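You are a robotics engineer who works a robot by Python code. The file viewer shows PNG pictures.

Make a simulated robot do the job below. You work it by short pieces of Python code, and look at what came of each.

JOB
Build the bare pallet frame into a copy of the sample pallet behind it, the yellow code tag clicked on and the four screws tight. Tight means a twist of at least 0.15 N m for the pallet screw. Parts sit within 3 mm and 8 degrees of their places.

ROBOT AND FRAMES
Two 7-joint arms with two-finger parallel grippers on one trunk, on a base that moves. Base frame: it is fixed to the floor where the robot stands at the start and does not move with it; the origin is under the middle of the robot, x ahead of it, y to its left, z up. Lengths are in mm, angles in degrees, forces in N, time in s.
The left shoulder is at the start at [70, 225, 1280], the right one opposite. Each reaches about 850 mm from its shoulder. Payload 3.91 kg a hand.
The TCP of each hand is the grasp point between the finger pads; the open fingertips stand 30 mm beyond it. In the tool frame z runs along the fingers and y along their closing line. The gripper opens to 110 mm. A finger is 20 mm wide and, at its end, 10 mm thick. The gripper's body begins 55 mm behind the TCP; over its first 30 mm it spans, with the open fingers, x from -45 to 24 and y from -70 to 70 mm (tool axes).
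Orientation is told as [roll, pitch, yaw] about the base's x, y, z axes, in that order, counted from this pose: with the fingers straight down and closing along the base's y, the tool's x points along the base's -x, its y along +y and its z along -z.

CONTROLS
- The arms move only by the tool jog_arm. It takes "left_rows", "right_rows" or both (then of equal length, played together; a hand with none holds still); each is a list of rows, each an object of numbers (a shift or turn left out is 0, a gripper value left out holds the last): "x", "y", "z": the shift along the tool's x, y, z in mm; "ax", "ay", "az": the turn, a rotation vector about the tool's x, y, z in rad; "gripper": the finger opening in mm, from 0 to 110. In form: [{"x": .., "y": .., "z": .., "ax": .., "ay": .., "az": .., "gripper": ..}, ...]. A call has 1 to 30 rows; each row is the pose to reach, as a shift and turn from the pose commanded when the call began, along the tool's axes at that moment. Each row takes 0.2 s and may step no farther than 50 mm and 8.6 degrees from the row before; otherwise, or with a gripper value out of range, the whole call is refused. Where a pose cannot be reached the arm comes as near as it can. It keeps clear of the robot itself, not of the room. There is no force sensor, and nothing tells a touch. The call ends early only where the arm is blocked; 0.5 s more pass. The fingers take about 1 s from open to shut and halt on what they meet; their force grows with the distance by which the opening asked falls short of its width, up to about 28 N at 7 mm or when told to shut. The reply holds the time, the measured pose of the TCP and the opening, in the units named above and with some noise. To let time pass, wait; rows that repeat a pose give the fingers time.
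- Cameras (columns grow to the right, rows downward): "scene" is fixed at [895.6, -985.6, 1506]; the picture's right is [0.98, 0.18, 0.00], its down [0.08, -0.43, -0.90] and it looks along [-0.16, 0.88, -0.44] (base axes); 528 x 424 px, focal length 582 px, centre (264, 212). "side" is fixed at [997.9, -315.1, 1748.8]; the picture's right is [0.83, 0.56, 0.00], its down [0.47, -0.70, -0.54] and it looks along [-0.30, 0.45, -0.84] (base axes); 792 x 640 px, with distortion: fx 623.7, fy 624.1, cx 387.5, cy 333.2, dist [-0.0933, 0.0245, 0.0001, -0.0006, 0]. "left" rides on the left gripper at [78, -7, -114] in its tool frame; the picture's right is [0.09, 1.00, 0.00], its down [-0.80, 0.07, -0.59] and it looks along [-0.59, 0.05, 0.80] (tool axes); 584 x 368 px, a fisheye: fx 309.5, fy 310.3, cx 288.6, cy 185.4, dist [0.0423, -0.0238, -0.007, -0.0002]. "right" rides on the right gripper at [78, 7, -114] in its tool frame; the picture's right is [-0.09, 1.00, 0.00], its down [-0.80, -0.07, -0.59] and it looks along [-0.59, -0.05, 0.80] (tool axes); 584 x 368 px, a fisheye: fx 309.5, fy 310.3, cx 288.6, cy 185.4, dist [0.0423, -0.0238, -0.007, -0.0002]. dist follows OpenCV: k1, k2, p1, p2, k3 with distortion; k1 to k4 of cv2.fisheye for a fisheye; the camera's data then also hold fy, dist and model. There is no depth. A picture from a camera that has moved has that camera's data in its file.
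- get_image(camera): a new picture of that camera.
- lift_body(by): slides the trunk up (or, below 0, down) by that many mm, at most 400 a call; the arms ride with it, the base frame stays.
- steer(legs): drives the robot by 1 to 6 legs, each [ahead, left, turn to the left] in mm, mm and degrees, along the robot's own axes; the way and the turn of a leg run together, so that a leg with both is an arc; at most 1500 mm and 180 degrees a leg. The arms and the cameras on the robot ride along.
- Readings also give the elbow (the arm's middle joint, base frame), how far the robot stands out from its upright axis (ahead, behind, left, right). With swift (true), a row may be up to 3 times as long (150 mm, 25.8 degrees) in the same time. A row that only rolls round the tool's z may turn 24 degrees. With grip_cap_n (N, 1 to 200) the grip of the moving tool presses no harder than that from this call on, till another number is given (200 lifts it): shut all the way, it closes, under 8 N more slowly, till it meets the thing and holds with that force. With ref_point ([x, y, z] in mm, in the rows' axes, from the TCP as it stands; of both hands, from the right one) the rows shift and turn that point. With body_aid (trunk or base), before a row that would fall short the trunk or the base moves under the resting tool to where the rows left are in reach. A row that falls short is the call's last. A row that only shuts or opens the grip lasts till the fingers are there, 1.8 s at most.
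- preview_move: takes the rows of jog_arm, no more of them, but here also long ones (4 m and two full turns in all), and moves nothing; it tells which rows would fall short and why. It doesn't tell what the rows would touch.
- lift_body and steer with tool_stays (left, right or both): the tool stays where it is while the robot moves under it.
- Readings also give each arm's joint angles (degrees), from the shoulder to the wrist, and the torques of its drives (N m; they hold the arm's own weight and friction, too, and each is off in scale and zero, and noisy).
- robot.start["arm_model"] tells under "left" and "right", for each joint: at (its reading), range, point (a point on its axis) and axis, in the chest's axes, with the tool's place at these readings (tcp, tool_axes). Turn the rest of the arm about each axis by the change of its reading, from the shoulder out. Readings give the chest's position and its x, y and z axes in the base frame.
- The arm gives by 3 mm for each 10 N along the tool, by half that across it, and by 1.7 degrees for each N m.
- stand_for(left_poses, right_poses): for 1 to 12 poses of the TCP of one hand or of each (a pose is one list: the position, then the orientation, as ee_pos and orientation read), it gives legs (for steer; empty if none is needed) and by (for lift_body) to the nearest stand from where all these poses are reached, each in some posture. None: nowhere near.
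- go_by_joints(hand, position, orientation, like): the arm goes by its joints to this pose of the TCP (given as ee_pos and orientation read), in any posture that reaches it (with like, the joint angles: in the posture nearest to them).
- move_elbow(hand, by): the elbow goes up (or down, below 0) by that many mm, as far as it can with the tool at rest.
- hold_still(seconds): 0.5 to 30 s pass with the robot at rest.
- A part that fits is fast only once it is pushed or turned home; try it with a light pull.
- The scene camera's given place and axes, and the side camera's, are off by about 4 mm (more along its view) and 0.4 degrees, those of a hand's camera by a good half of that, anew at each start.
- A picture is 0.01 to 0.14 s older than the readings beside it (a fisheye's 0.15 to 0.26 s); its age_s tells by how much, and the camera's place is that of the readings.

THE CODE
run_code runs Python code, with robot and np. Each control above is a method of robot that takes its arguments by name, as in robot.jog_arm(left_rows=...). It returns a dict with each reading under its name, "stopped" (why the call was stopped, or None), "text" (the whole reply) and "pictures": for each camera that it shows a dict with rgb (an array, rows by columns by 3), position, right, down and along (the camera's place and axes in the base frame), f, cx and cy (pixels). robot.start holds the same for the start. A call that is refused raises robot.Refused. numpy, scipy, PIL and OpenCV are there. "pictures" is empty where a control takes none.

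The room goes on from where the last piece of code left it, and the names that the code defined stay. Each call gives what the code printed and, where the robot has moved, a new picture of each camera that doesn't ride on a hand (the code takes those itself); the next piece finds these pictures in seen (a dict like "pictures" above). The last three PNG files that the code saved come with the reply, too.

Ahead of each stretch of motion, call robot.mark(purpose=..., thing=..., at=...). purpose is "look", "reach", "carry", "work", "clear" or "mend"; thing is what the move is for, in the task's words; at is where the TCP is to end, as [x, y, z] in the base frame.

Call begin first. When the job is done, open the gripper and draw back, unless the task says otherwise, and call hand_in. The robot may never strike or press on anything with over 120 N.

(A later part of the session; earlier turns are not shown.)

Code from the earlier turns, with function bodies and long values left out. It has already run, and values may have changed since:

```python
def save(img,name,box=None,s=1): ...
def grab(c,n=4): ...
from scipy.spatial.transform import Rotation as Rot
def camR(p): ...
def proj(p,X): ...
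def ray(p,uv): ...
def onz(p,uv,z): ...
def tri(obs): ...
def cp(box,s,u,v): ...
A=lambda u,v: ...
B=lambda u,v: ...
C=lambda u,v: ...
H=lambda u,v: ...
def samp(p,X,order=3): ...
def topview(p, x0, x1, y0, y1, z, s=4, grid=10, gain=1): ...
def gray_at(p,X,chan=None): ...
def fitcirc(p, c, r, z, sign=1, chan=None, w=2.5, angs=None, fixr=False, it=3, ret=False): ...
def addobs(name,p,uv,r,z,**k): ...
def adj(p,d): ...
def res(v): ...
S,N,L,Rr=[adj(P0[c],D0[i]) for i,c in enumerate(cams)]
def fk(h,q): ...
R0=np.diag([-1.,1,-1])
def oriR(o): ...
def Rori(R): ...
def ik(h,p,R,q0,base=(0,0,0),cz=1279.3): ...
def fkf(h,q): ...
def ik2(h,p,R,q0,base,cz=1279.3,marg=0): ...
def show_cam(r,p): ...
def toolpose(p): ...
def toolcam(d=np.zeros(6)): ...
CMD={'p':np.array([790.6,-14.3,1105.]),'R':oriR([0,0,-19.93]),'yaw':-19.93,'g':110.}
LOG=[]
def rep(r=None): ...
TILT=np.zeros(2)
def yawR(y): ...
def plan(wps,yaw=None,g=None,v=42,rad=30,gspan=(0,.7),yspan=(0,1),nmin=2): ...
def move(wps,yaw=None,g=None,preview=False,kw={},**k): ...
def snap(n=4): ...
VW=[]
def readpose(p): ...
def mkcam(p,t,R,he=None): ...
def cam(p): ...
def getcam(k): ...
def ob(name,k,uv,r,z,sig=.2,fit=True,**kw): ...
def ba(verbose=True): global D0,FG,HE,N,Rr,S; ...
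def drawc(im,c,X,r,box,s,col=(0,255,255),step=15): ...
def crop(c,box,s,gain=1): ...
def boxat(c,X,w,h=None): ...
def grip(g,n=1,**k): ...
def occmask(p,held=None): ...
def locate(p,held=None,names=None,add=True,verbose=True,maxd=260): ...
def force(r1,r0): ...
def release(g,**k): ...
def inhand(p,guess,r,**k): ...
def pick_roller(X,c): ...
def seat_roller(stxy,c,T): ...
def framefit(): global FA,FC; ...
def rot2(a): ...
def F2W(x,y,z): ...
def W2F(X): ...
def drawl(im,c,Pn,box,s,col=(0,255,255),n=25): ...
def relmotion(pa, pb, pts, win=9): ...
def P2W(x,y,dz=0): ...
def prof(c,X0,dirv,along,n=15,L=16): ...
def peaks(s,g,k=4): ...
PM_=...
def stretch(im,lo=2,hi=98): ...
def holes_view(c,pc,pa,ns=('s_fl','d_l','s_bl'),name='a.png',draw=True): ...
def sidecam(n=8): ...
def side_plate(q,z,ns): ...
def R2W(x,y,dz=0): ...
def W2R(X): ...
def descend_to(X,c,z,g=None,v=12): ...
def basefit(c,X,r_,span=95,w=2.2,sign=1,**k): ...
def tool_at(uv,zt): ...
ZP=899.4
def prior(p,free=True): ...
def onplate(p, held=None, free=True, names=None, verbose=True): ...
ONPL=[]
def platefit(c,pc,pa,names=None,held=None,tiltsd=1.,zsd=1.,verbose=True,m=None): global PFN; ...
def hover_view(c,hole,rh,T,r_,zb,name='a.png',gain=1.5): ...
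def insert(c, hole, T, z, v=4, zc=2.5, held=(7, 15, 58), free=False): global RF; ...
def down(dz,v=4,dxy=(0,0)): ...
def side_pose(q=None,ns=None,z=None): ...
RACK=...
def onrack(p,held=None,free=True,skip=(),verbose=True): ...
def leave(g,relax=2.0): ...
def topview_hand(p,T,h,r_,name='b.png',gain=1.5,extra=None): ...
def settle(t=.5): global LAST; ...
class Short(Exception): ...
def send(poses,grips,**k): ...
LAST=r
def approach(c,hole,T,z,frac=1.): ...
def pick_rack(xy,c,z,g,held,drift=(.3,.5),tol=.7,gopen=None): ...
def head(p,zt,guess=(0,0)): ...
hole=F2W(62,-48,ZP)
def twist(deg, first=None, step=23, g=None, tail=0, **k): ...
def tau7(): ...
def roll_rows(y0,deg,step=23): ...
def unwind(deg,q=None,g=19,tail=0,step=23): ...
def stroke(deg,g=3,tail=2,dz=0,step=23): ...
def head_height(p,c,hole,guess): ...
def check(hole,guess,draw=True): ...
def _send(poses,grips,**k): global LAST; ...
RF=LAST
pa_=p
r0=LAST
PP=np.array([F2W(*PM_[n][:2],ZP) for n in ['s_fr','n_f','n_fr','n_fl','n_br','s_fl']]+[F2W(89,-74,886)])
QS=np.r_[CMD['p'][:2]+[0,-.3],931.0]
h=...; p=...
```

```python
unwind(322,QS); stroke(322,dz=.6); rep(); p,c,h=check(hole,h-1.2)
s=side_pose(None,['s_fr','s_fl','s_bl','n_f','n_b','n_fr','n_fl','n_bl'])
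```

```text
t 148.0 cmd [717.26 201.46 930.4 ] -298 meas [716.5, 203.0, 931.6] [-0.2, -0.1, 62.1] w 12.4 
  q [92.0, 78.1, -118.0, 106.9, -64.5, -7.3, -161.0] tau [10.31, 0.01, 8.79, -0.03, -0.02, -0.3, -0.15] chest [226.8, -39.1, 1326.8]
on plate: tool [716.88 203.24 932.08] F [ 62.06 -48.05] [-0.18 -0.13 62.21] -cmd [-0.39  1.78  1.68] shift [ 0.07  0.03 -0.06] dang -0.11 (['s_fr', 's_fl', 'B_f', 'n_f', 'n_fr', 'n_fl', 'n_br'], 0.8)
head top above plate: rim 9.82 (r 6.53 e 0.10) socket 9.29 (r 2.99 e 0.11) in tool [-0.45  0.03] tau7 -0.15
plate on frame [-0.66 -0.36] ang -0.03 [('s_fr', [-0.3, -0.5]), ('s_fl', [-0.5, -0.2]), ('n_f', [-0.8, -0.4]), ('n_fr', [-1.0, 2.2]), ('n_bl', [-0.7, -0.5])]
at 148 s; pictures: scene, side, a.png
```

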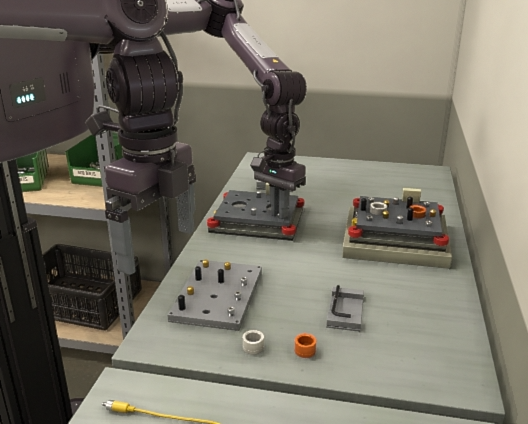

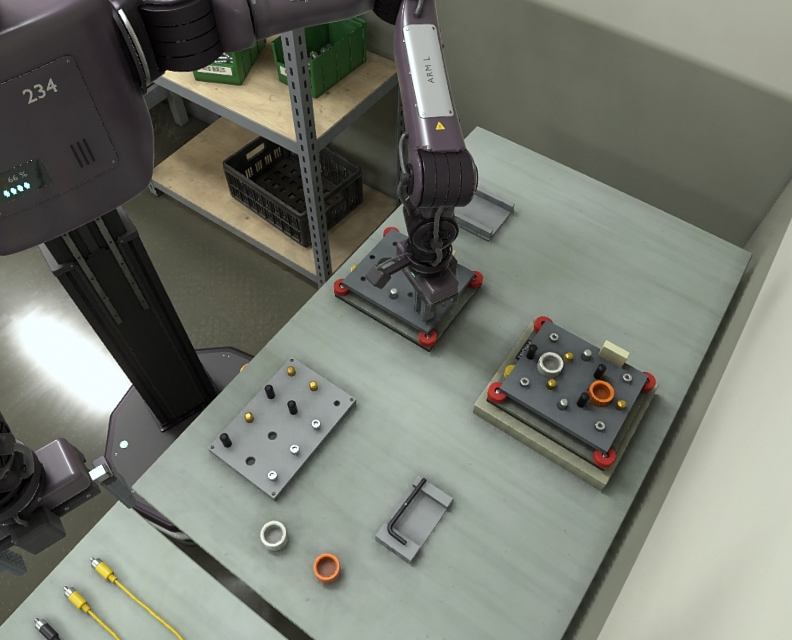

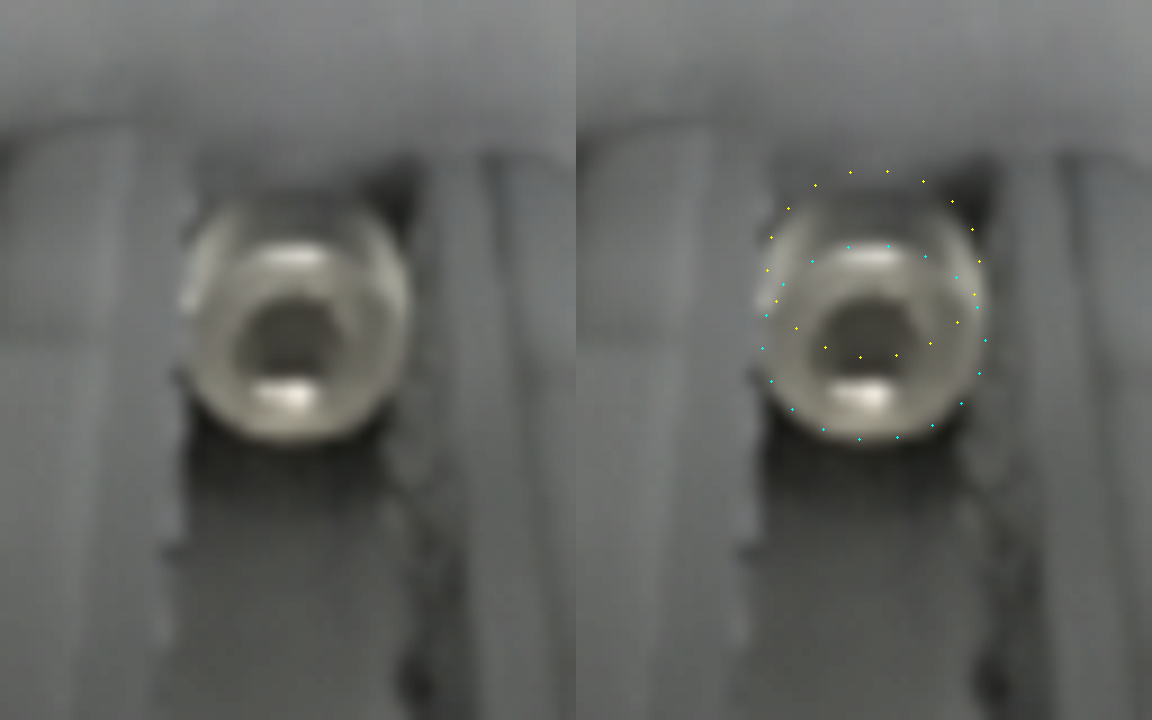

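```python
def socket(p,T,zt,size=9,s=30):
    q=mkcam(p,np.zeros(3),R0); xs=np.linspace(size,-size,int(2*size*s/2))
    Xg,Yg=np.meshgrid(xs,-xs,indexing='ij'); Pt=np.stack([T[0]+Xg,T[1]+Yg,0*Xg+zt],-1)@R0.T
    im=samp(q,Pt)
    a=np.radians(np.arange(0,360,3)); val=0
    for rr in (2.9,3.1,3.3,3.5):
        g=gray_at(q,np.stack([T[0]+rr*np.cos(a),T[1]+rr*np.sin(a),0*a+zt],-1)@R0.T); val=val+(g*np.exp(6j*a)).mean()
    return stretch(im,1,99),np.degrees(np.angle(-val))/6%60,abs(val)
unwind(322,QS,tail=2); rep(); p,c,h=check(hole,9)
ims=[]
def sock_now(p,zt=None):
    zt=zt or 24.2; T=inhand(p,[0,0,zt],6.55,sign=-1,w=1.5,angs=np.r_[-40:41:6,140:221:6])[0]; T[1]=inhand(p,T,3.2,w=1.2)[0][1]; im,an,am=socket(p,T,zt); ims.append(im); return round(float(an),1),round(float(am),1)
print('open',sock_now(snap(12)))
grip(3); rep(); print('closed',sock_now(snap(12)))
for i in range(4):
    y=CMD['yaw']; send([(CMD['p'],yawR(y-t)) for t in (15,30,45)],[3]*3); CMD['yaw']=y-45
    print('yaw',CMD['yaw'],LAST['left_orientation'],'tau7',tau7(),'w',LAST['left_width'],'t',LAST['time_s'],sock_now(snap(12)))
    if tau7()<-.33: break
save(np.hstack(ims),'a.png')
```

```text
t 152.5 cmd [717.26 201.46 931.  ] 24 meas [717.3, 202.5, 933.0] [0.1, 0.2, 24.2] w 19.2 
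  q [78.9, 79.1, -102.4, 106.3, -68.1, -8.5, 160.0] tau [9.59, 2.12, 8.04, 1.27, 0.2, -0.07, -0.16] chest [226.5, -39.3, 1326.2]
on plate: tool [717.07 203.99 933.07] F [ 62.24 -47.29] [ 0.08  0.15 24.26] -cmd [-0.19  2.53  2.07] shift [-0.28 -0.91  0.01] dang -0.04 (['s_fl', 's_bl', 'B_b', 'n_fr', 'n_fl', 'n_br', 'n_bl'], 0.7)
head top above plate: rim 9.56 (r 6.64 e 0.09) socket 8.61 (r 3.26 e 0.20) in tool [ 0.19 -0.05] tau7 -0.16
open (50.5, 25.3)
t 153.3 cmd [717.26 201.46 931.  ] 24 meas [717.5, 202.6, 933.0] [0.1, -0.4, 24.3] w 11.9 
  q [78.9, 79.3, -102.4, 106.7, -67.8, -9.1, 160.1] tau [9.34, 1.17, 7.81, 1.9, -0.06, 0.24, -0.1] chest [226.8, -39.1, 1326.2]
closed (49.0, 21.6)
yaw -21 [0.2, 0.0, -21.0] tau7 -0.2 w 11.8 t 154.3 (9.6, 12.7)
yaw -66 [0.3, 0.1, -66.2] tau7 -0.1 w 12.4 t 155.3 (19.6, 3.3)
yaw -111 [0.2, 0.0, -111.0] tau7 -0.25 w 12.5 t 156.4 (32.1, 3.5)
yaw -156 [-0.2, 0.4, -156.1] tau7 -0.21 w 12.1 t 157.5 (58.3, 1.8)
at 157 s; pictures: scene, side, a.png
```

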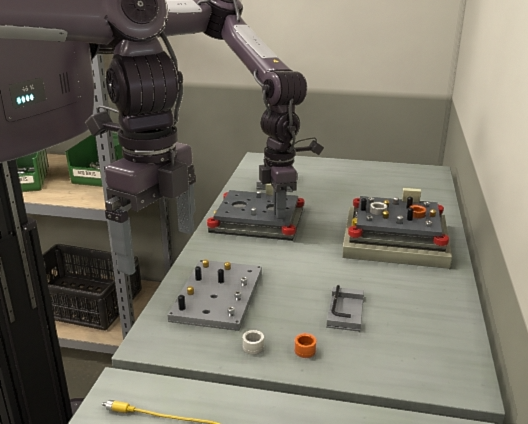

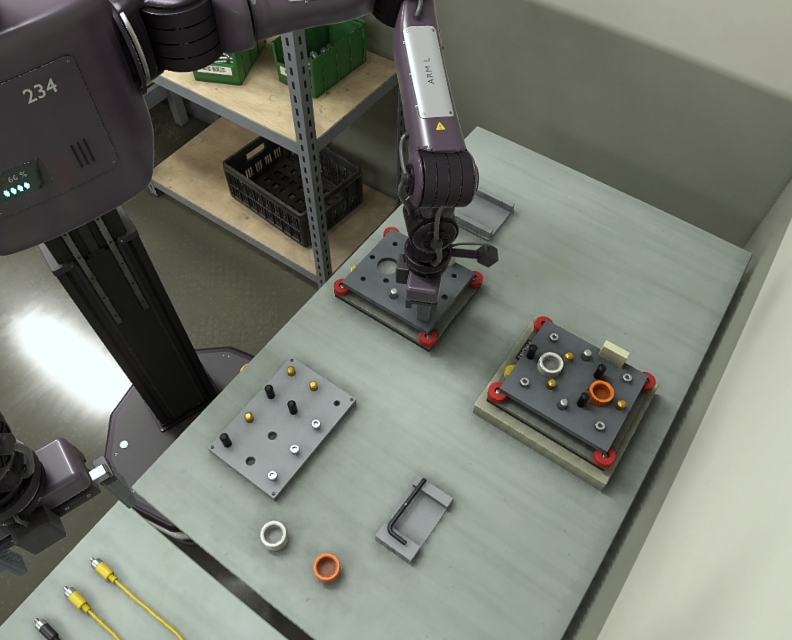

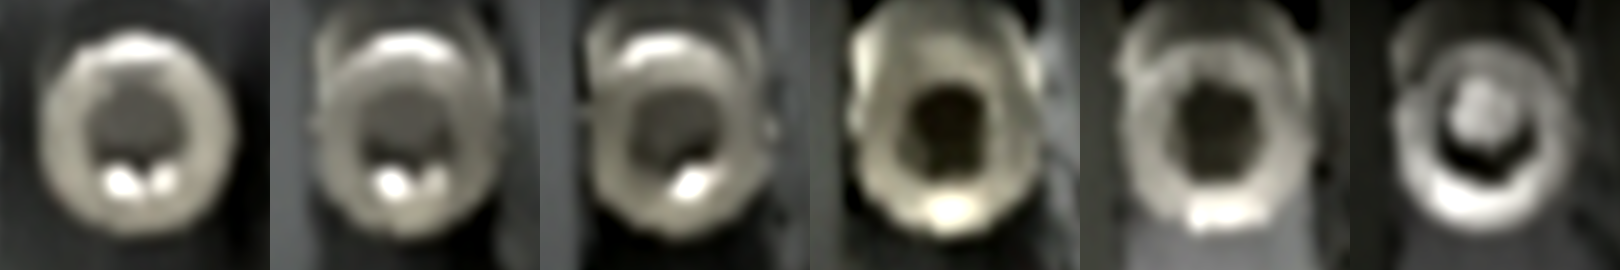

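```python
def creep(d,n=3):
    y=CMD['yaw']; t0=LAST['time_s']; send([(CMD['p'],yawR(y-d*(i+1))) for i in range(n)],[CMD['g']]*n); CMD['yaw']=y-d*n
    print('yaw',round(CMD['yaw'],1),'lag %.2f'%((LAST['left_orientation'][2]-CMD['yaw']+180)%360-180),'tau7',tau7(),'w',LAST['left_width'],'dt %.2f'%(LAST['time_s']-t0))
for d in (.5,.5,1.5,1.5,3,3): creep(d)
```

```text
yaw -157.5 lag 0.10 tau7 -0.25 w 12.2 dt 0.80
yaw -159.0 lag 0.20 tau7 -0.23 w 12.2 dt 0.90
yaw -163.5 lag 0.20 tau7 -0.26 w 12.1 dt 0.90
yaw -168.0 lag 0.40 tau7 -0.26 w 12.2 dt 0.90
yaw -177.0 lag 0.10 tau7 -0.12 w 12.0 dt 1.00
yaw -186.0 lag 0.10 tau7 -0.14 w 11.9 dt 0.90
at 163 s; pictures: scene, side
```

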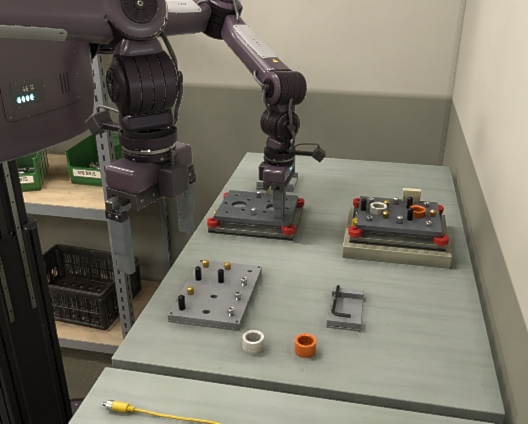

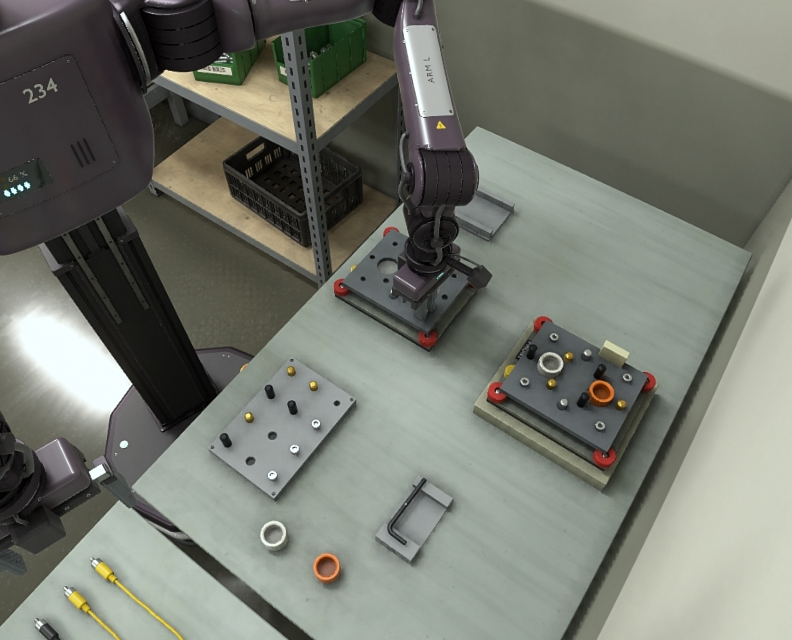

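```python
for i,v in enumerate(VW):
    cc=cam(v); u=proj(cc,[880,-80,880])[0]; d=np.linalg.norm(cc['position']-[880,-80,880])
    if 0<u[0]<584 and 0<u[1]<368 and d<420 and not occmask(v)[int(u[1]),int(u[0])]: print(i,u,round(d))
qS=sidecam(16); qN=dict(N); qN['rgb']=grab('scene',16)['rgb']
save(topview(qS,840,950,-160,-10,880,7,10,1.2),'a.png')
save(topview(cam(VW[1]),840,950,-160,-10,880,7,10,1.2),'b.png')
save(crop(qN,(318,278,378,336),16,1.2),'c.png')
```

```text
1 [257.49 139.43] 392
2 [ 45.43 225.94] 352
5 [ 41.27 250.28] 370
6 [ 34.92 260.53] 364
32 [582.07  93.75] 301
55 [563.97 234.59] 402
at 163 s; pictures: a.png, b.png, c.png
```

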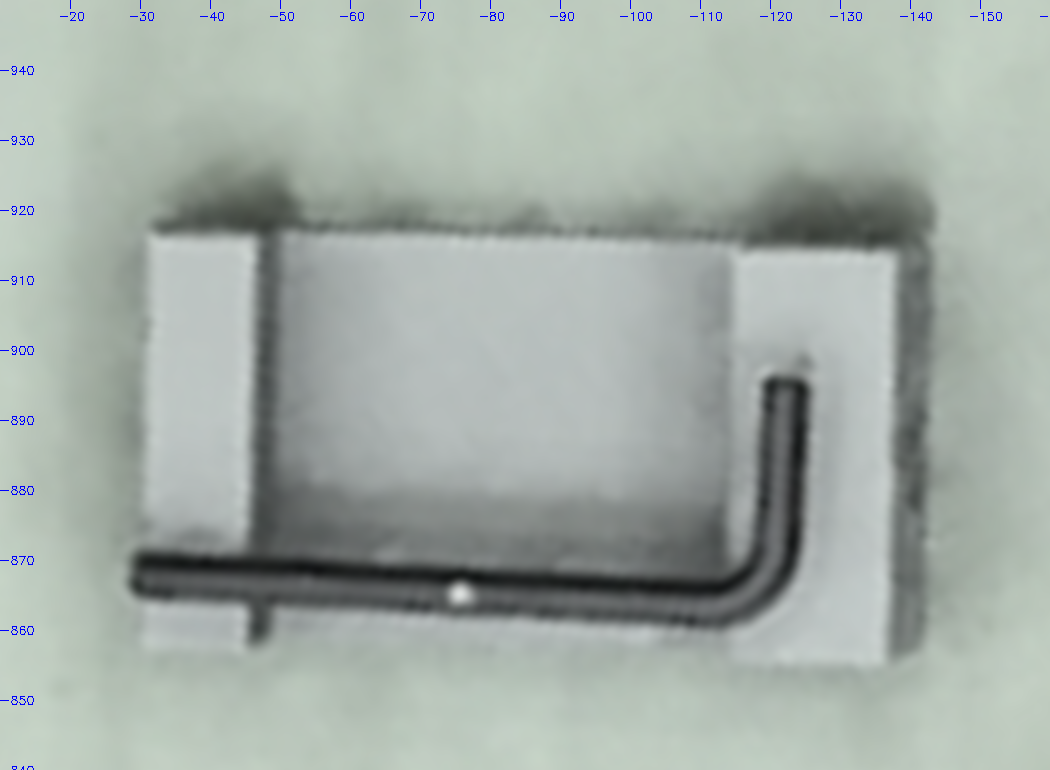

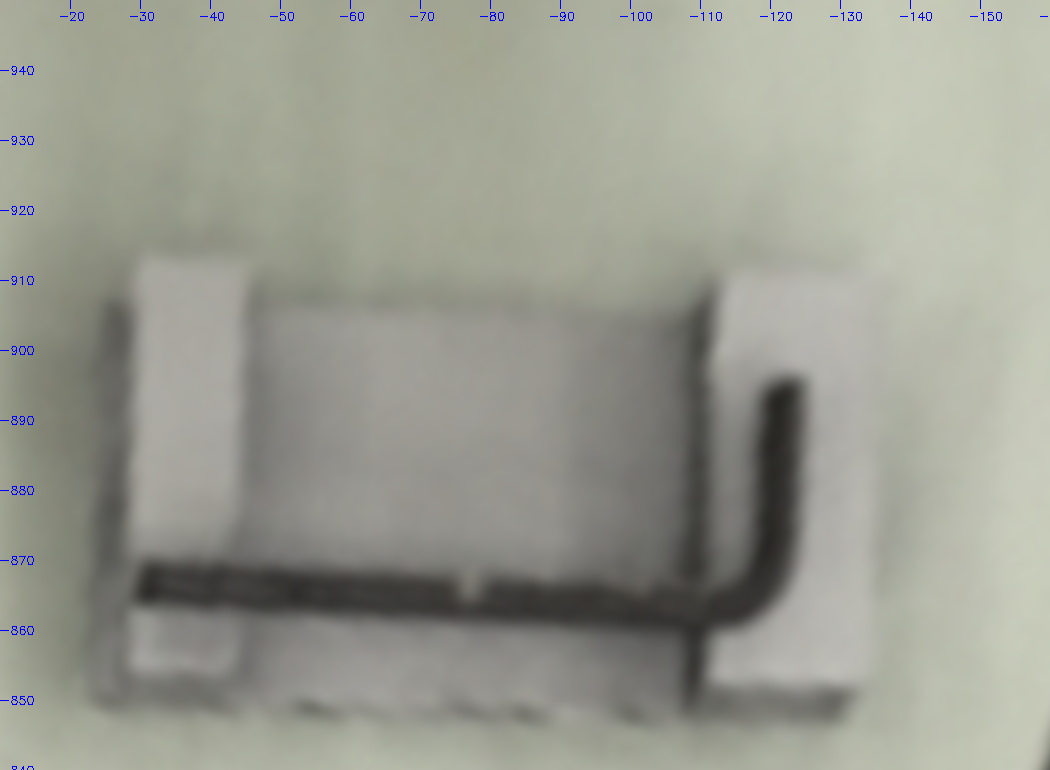

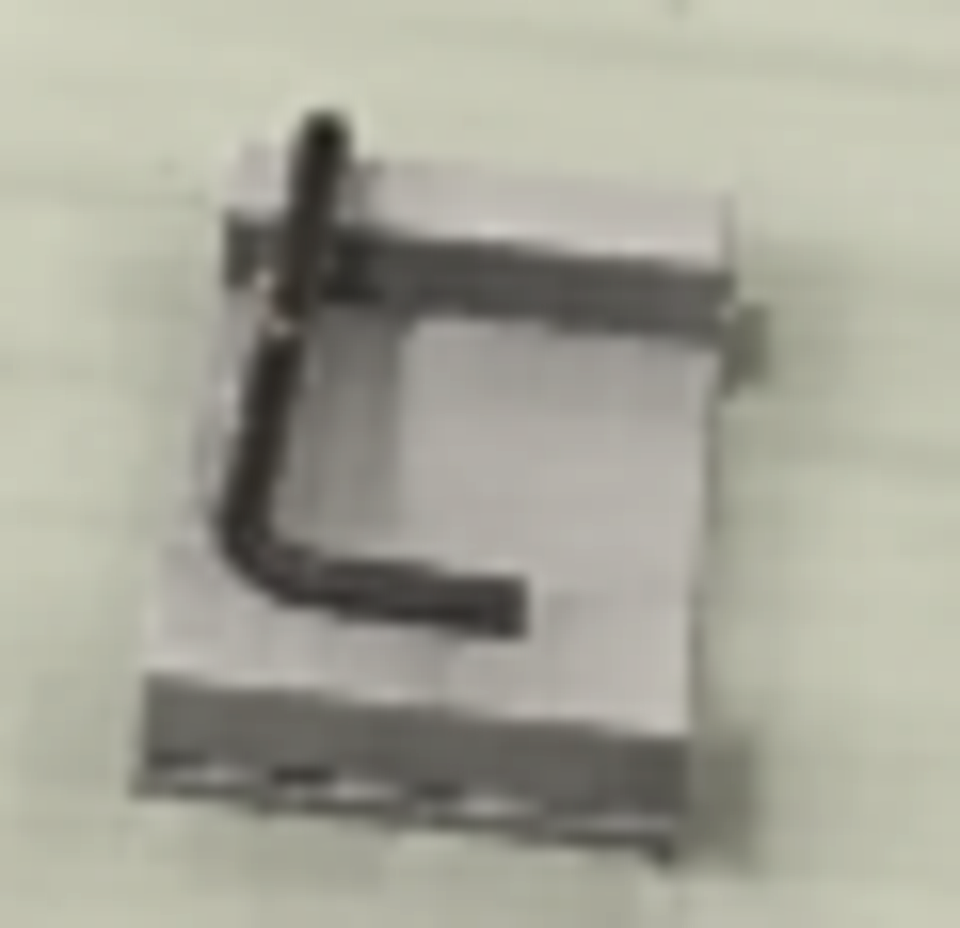

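```python
ONPL.append((F2W(62,-48,ZP),7.5,9))
OFF=np.array([-.6,1.2,1.8]); TILT[:]=[.22,-.22]
def fetch_hover(xy,z,yaw,name,g=26,lift=36,zc=972,yspan=(.12,.92)):
    tgt=R2W(*xy); tgt[2]=z
    robot.mark(purpose='reach',thing=name,at=tgt.tolist())
    poses,gs,y1=plan([np.r_[CMD['p'][:2],zc-OFF[2]],np.r_[tgt[:2],max(zc-8,z+36)]-OFF,tgt-OFF+[0,0,16]],yaw,g,rad=18,v=44,gspan=(.25,.8),yspan=yspan)
    send(poses+poses[-1:],gs+gs[-1:]); CMD['yaw']=y1; rep()
    p=snap(); c=onrack(p); return p,c
robot.mark(purpose='clear',thing='first screw',at=[717,203,965])
grip(19)
p,c=fetch_hover((46,25),912.8,-80,'second screw'); save(p['rgb'],'l.png',None,2)
```

```text
t 168.6 cmd [687.65 -52.22 927.  ] -80 meas [688.4, -50.5, 928.0] [0.2, 0.3, -79.8] w 26.0 
  q [85.5, 35.9, -109.7, 100.4, -68.8, -7.9, 93.8] tau [15.64, 0.6, 8.16, 1.18, 0.14, -0.12, -0.13] chest [226.8, -40.6, 1326.6]
on rack: tool [687.79 -52.25 929.12] R [46.77 23.78] [  0.17   0.3  -79.8 ] -cmd [ 0.14 -0.04  2.12] corr [ 0.31 -1.41  0.25] [((-46, -25), [0.2, 0.1], 6.3), ((-46, 25), [0.0, -0.1], 6.2), ((0, 25), [0.1, -0.0], 6.2), ((46, 25), [-0.1, 0.1], 6.5), ((46, 75), [-0.5, 0.0], 4.7), ((61, 93), [0.1, 0.1], 2.8)]
at 169 s; pictures: scene, side, l.png
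```

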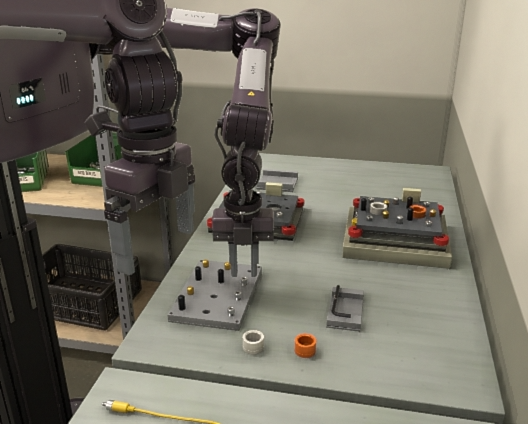

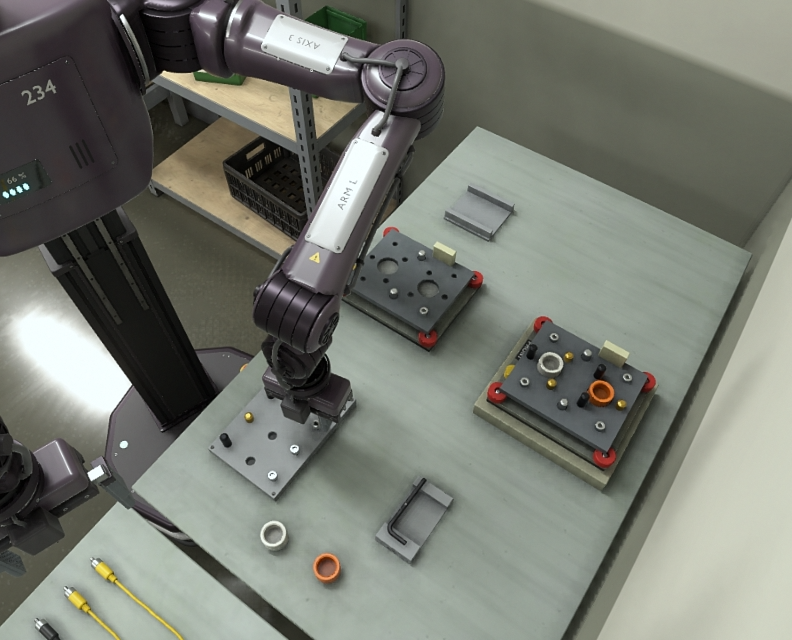

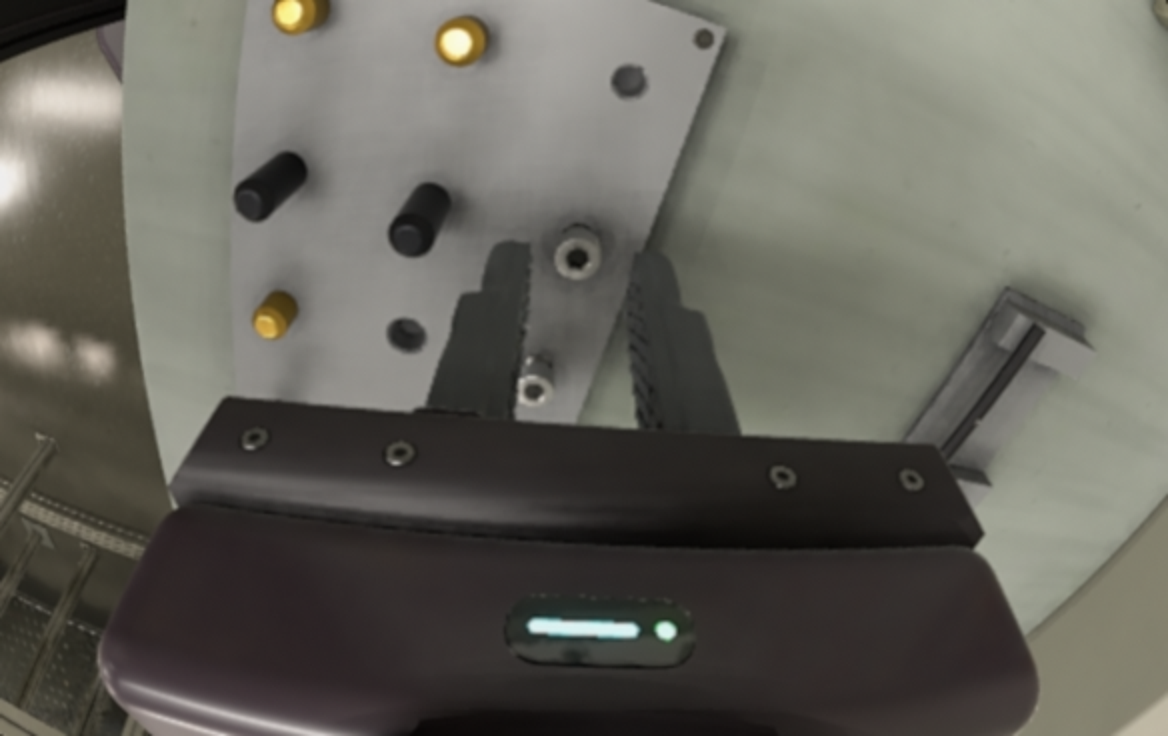

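```python
def pick_rack(xy,c,z,g,held,drift=(0,.7),tol=.8):
    X=R2W(*xy)-yawR(CMD['yaw'])@np.array([0,-.15,0]); off=c['t']-CMD['p']; off[2]=(off[2]+OFF[2])/2; tg=np.r_[X[:2]-drift,z]-off
    poses,gs,_=plan([np.r_[tg[:2],CMD['p'][2]-6],tg],v=11,rad=3); send(poses+poses[-1:],gs+gs[-1:])
    p=snap(); cc=onrack(p,held,skip=[xy],verbose=False); T=cc['R'].T@(R2W(*xy)-cc['t']); print('before closing',T,'z',cc['t'][2])
    d=X-cc['t']; d[2]=z-cc['t'][2]
    if np.linalg.norm(d[:2])>tol or abs(d[2])>.9:
        q=CMD['p']+d*.85; send([(q,CMD['R'])]*2,[CMD['g'],g])
    else: grip(g)
    rep(); p=snap(); cc=onrack(p,held,skip=[xy],verbose=False); T=cc['R'].T@(R2W(*xy)-cc['t']); print('foot in tool',T)
    return p,cc,T
def carry(hole,T,zh,yaw,name,zend,zc=968,via=[],held=(7.5,20,52),lift=18):
    tg=np.r_[hole[:2]-(yawR(yaw)@np.r_[T[:2],0])[:2],zh]
    robot.mark(purpose='carry',thing=name,at=[tg[0],tg[1],zend])
    poses,gs,y1=plan([CMD['p']+[0,0,lift],np.r_[CMD['p'][:2],zc]]+via+[np.r_[(tg-OFF)[:2],zc],tg-OFF],yaw,rad=14,v=42,yspan=(.06,.96))
    send(poses+poses[-1:],gs+gs[-1:]); CMD['yaw']=y1; rep()
    p=snap(6); c=onplate(p,held); return p,c
p,c,PT_=pick_rack((46,25),c,912.6,3,(7.5,20,38)); RACK[(46,25)]='hole4'; ZH=PT_[2]-13.5; print(head(p,ZH,PT_[:2]))
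hole=F2W(-62,48,ZP); OFF=np.array([-.3,2.2,1.8])
p,c=carry(hole,PT_,955,38,'second screw',934); print(head(p,ZH,PT_[:2]))
hover_view(c,hole,4.8,PT_,4,ZH+8+17); save(p['rgb'],'l.png',None,2)
```

```text
before closing [-1.11  0.09 37.45] z 913.0586383685686
t 170.4 cmd [687.51 -52.35 910.25] -80 meas [686.9, -50.1, 913.3] [0.2, 0.3, -79.8] w 12.0 
  q [83.6, 35.3, -110.3, 98.8, -67.1, -9.0, 92.7] tau [15.95, 0.08, 8.22, 1.0, 0.08, -0.07, -0.13] chest [226.8, -40.6, 1326.6]
foot in tool [-0.88  0.04 37.27]
((array([-0.86, -0.11, 23.77]), np.float64(3.3274371951090647), 0.17776259887223422), (array([-0.94, -0.42, 23.77]), np.float64(6.480365218129113), 0.12826504492968027))
t 175.4 cmd [594.53 299.15 953.2 ] 38 meas [594.2, 299.4, 954.4] [0.2, -0.2, 37.7] w 12.0 
  q [89.2, 112.5, -113.7, 124.6, -69.3, -13.6, 157.2] tau [1.05, 0.78, 6.75, 1.98, 0.18, -0.16, -0.09] chest [225.8, -37.3, 1329.1]
on plate: tool [595.09 301.56 955.1 ] F [-61.8   47.64] [ 0.22 -0.17 37.88] -cmd [0.56 2.41 1.9 ] shift [-1.01 -0.9  -0.1 ] dang -0.14 (['s_fr', 'B_f', 'B_b', 'n_f', 'n_fr', 'n_fl', 'n_br', 'n_bl'], 1.5)
((array([-0.57, -0.22, 23.77]), np.float64(3.3131729825716065), 0.1946316471532601), (array([-0.81, -0.04, 23.77]), np.float64(6.651270652805292), 0.09805372893976116))
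at 175 s; pictures: scene, side, a.png, l.png
```

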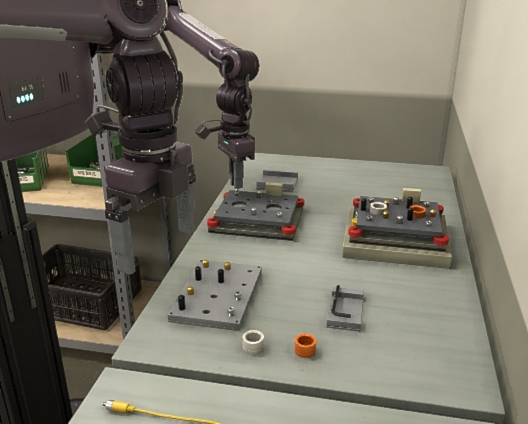

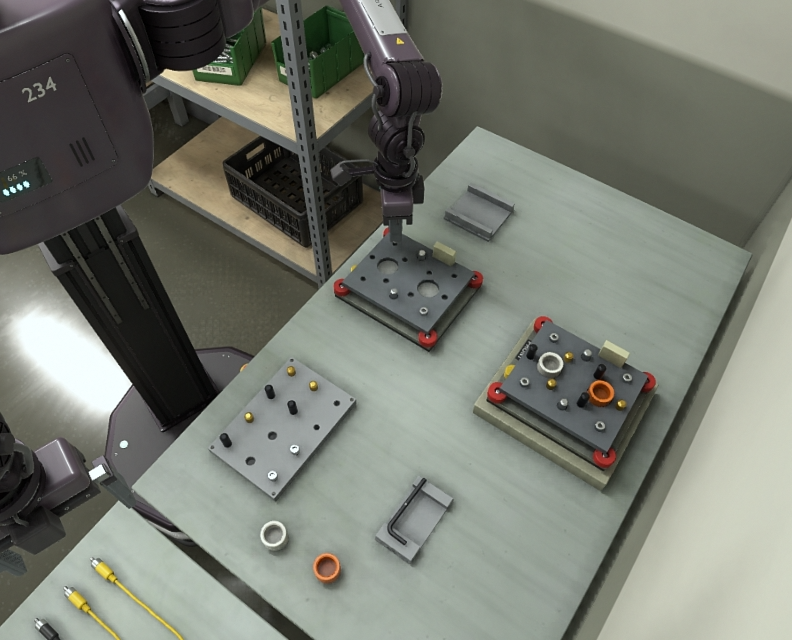

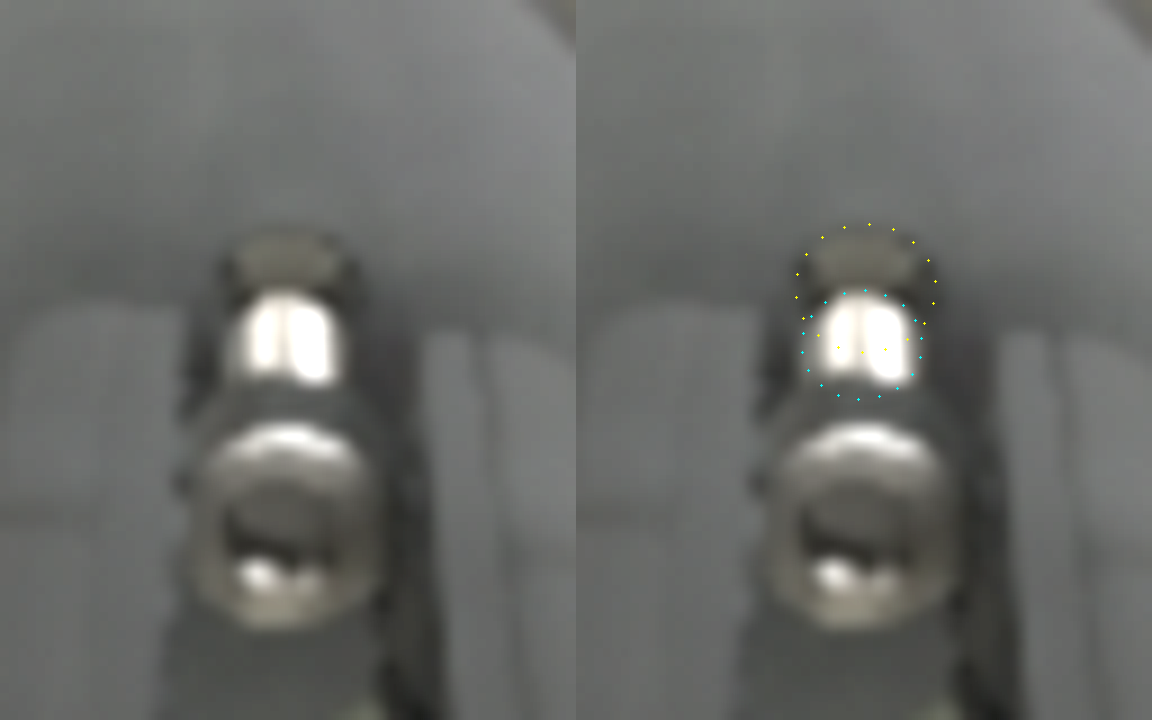

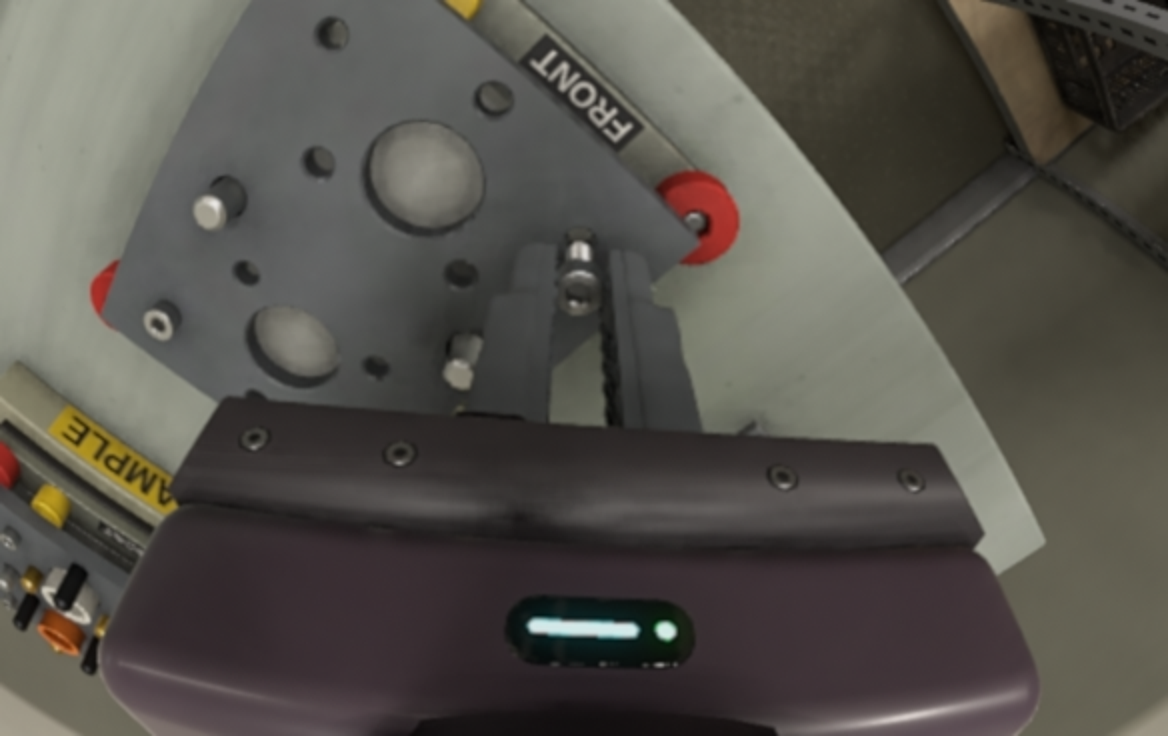

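```python
def _send(poses,grips,**k):
    global LAST
    p0,Rc=CMD['p'],CMD['R']; rows=[]; prev=np.zeros(3); ref=np.array(k.get('ref_point',[0,0,0]),float); kw={}
    if 'ref_point' in k: k['ref_point']=[float(v) for v in ref]; kw={'ref_point':k['ref_point']}
    for (pp,RR),g in zip(poses,grips):
        d=Rc.T@(np.array(pp)+RR@ref-p0-Rc@ref); a=Rot.from_matrix(Rc.T@RR).as_rotvec(); n=np.linalg.norm(a)
        if n>1e-6:
            a2=a-2*np.pi*a/n
            if np.linalg.norm(a2-prev)<np.linalg.norm(a-prev): a=a2
        prev=a; d=np.where(np.abs(d)<1e-7,0,d); a=np.where(np.abs(a)<1e-9,0,a)
        rows.append(dict(x=float(d[0]),y=float(d[1]),z=float(d[2]),ax=float(a[0]),ay=float(a[1]),az=float(a[2]),gripper=float(g)))
    if k.pop('preview',False): return robot.preview_move(left_rows=rows,**kw)
    r=robot.jog_arm(left_rows=rows,**k)
    CMD['p']=np.array(poses[-1][0],float); CMD['R']=poses[-1][1]; CMD['g']=float(grips[-1])
    LAST=r; LOG.append((dict(CMD),{a:b for a,b in r.items() if a not in('pictures','text')}))
    if r['stopped']: print('STOPPED',r['stopped'],r['text'])
    return r
def send(poses,grips,**k):
    if k.get('preview'): return _send(poses,grips,**k)
    if k.pop('check',True):
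        t=_send(poses,grips,preview=True,**({'ref_point':k['ref_point']} if 'ref_point' in k else {}))['text']
        if 'every row is in reach' not in t: raise Short('preview: '+t)
    r=_send(poses,grips,**k)
    if [kk for kk in r if 'reach' in kk or 'block' in kk] or r['stopped']: raise Short(r['text'])
    return r
def first_stroke(deg,T,dz=.5,tail=2):
    ref=np.r_[T[:2],0]; piv=CMD['p']+CMD['R']@ref-[0,0,dz]; ys=roll_rows(CMD['yaw'],-deg)+[CMD['yaw']-deg]*tail
    send([(piv-yawR(y)@ref,yawR(y)) for y in ys],[CMD['g']]*len(ys),ref_point=ref); CMD['yaw']=ys[-1]; return piv
def set_screw(c,hole,T,zh,bias=(.3,.2),drift=(0,.3)):
    global RF
    RF=LAST; d=hole[:2]+bias+drift-(c['t']+c['R']@np.r_[T[:2],zh+25])[:2]; print('corr',d); zo=c['t'][2]-CMD['p'][2]; zc=ZP+13.6+zh
    xy=CMD['p'][:2]+d; z0=CMD['p'][2]
    send([(np.r_[xy,z],CMD['R']) for z in (z0-1.2,z0-3.5,z0-7,z0-11,zc-zo+3,zc-zo,zc-zo-1.8,zc-zo-1.8)],[CMD['g']]*8); rep(); print(force(LAST,RF))
    p=snap(); c=onplate(p,(7.5,20,40),free=False); print('head top by TCP',c['t'][2]-zh-ZP); head_height(p,c,hole,13.6); return p,c
PT_=np.array([-.85,-.12,37.3])
robot.mark(purpose='work',thing='second screw',at=[595,302,932])
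p,c=set_screw(c,hole,PT_,ZH)
if c['t'][2]-ZH-ZP<14.6:
    piv=first_stroke(322,PT_); rep(); p,c,h=check(hole,12.6); print('head top by TCP',c['t'][2]-ZH-ZP)
```

```text
corr [-0.64  0.2 ]
t 177.0 cmd [593.9  299.35 933.07] 38 meas [592.9, 300.0, 935.8] [0.2, -0.3, 37.8] w 12.0 
  q [87.8, 110.7, -116.8, 122.9, -64.7, -15.0, 156.4] tau [0.86, 0.31, 5.28, 2.47, 0.16, 0.85, -0.18] chest [225.5, -37.2, 1329.2]
(array([-0.28, -1.64, -3.55]), array([-0.52,  0.42, -0.09]))
on plate: tool [594.37 301.36 936.36] F [-62.52  47.43] [ 0.19 -0.32 37.71] -cmd [0.47 2.01 3.3 ] shift [-0.82 -0.8  -0.26] dang 0.08 (['s_fr', 'B_f', 'n_f', 'n_fr', 'n_fl', 'n_br'], 1.1)
head top by TCP 13.199043362113684
head top above plate: rim 14.26 (r 6.58 e 0.10) socket 13.97 (r 3.28 e 0.29) in tool [-1.03 -0.07] tau7 -0.18
t 180.7 cmd [594.32 298.99 932.57] -284 meas [593.5, 299.8, 935.5] [-0.2, -0.2, 75.8] w 11.9 
  q [63.4, 108.4, -98.3, 124.1, -56.6, -11.5, -162.6] tau [1.52, 3.65, 5.21, 2.71, 0.3, 0.7, -0.13] chest [228.1, -39.1, 1325.3]
on plate: tool [594.99 301.19 935.52] F [-61.9   47.27] [-0.24 -0.21 75.7 ] -cmd [0.67 2.21 2.95] shift [-0.29 -0.49 -0.24] dang 0.12 (['s_bl', 'B_f', 'B_b', 'n_f', 'n_b', 'n_fl', 'n_br', 'n_bl'], 1.4)
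head top above plate: rim 13.56 (r 6.58 e 0.10) socket 14.31 (r 3.47 e 0.11) in tool [-1.17  0.12] tau7 -0.13
head top by TCP 12.357328289774273
at 181 s; pictures: scene, side, a.png
```

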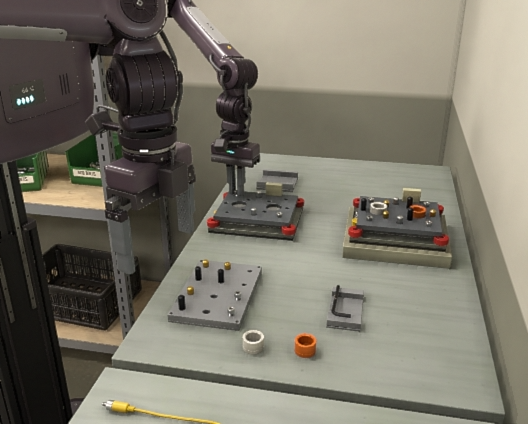

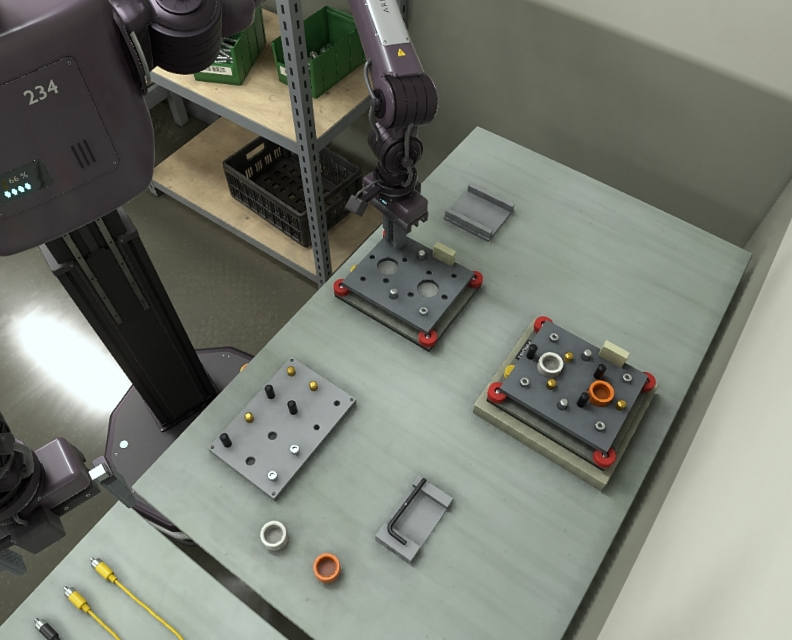

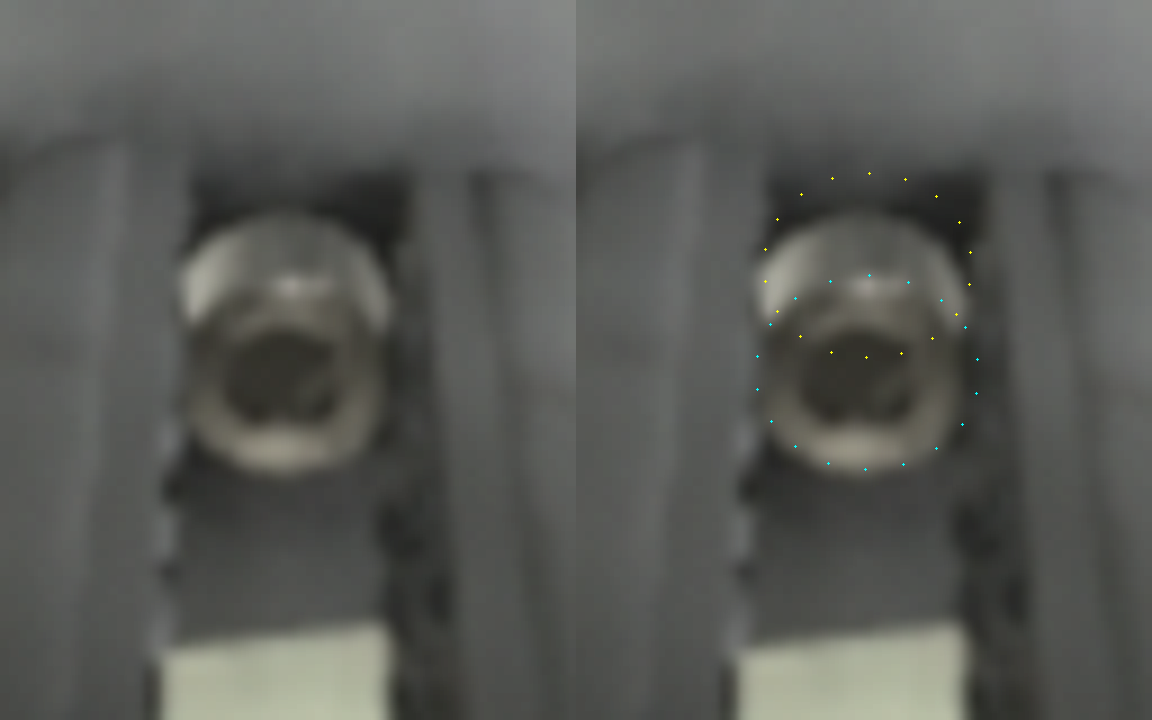

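```python
QS=np.r_[piv[:2],930.9]
def run_down(hole,QS,h,n,y_hi,y_lo):
    hs=[h]
    for i in range(n):
        unwind(y_hi-CMD['yaw'],QS); stroke(y_hi-y_lo,dz=.6,tail=1); rep(); p,c,h=check(hole,max(h-1.1,8.5)); hs.append(h)
    print(np.array(hs)); return p,c,h
p,c,h=run_down(hole,QS,h,3,44,-286)
```

```text
t 189.2 cmd [594.64 299.78 930.3 ] -286 meas [593.2, 301.2, 931.0] [-0.1, -0.2, 73.7] w 11.7 
  q [64.6, 107.6, -100.5, 123.3, -56.0, -12.1, -165.0] tau [1.78, 4.64, 6.26, 2.08, -0.4, 0.37, -0.15] chest [226.4, -38.7, 1328.6]
on plate: tool [593.81 300.64 931.29] F [-63.07  46.7 ] [-0.11 -0.23 73.74] -cmd [-0.83  0.86  0.99] shift [0. 0. 0.] dang 0.00 none
head top above plate: rim 11.90 (r 5.62 e 0.12) socket 9.78 (r 3.11 e 0.21) in tool [-1.06  0.13] tau7 -0.15
t 198.2 cmd [594.64 299.78 930.3 ] -286 meas [593.5, 300.2, 931.9] [-0.2, -0.2, 73.8] w 12.2 
  q [63.7, 107.9, -99.6, 123.4, -55.7, -11.7, -164.9] tau [1.25, 4.31, 5.25, 1.75, -0.36, 0.5, -0.17] chest [227.6, -38.5, 1327.4]
on plate: tool [594.97 301.55 931.64] F [-61.92  47.62] [-0.23 -0.2  73.85] -cmd [0.33 1.76 1.34] shift [-1.17 -0.36  0.32] dang 0.01 (['s_bl', 'B_f', 'B_b', 'n_f', 'n_b', 'n_fl', 'n_br', 'n_bl'], 1.3)
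head top above plate: rim 11.32 (r 6.64 e 0.10) socket 11.33 (r 3.20 e 0.31) in tool [-0.59 -0.01] tau7 -0.17
t 206.9 cmd [594.64 299.78 930.3 ] -286 meas [593.2, 299.9, 931.1] [-0.1, 0.0, 73.8] w 11.6 
  q [63.5, 107.9, -99.2, 123.4, -55.9, -11.3, -164.9] tau [1.82, 4.45, 6.72, 1.29, -0.41, 0.02, -0.11] chest [226.9, -37.5, 1325.7]
on plate: tool [595.01 301.3  931.9 ] F [-61.88  47.38] [-0.1   0.02 75.19] -cmd [0.37 1.52 1.6 ] shift [-2.3  -2.01  0.15] dang -1.36 (['s_bl', 'B_f', 'B_b', 'n_f', 'n_b', 'n_fl', 'n_br', 'n_bl'], 2.2)
head top above plate: rim 10.46 (r 6.69 e 0.09) socket 10.42 (r 3.24 e 0.21) in tool [-0.74 -0.06] tau7 -0.11
[13.56 11.9  11.32 10.46]
at 207 s; pictures: scene, side, a.png
```

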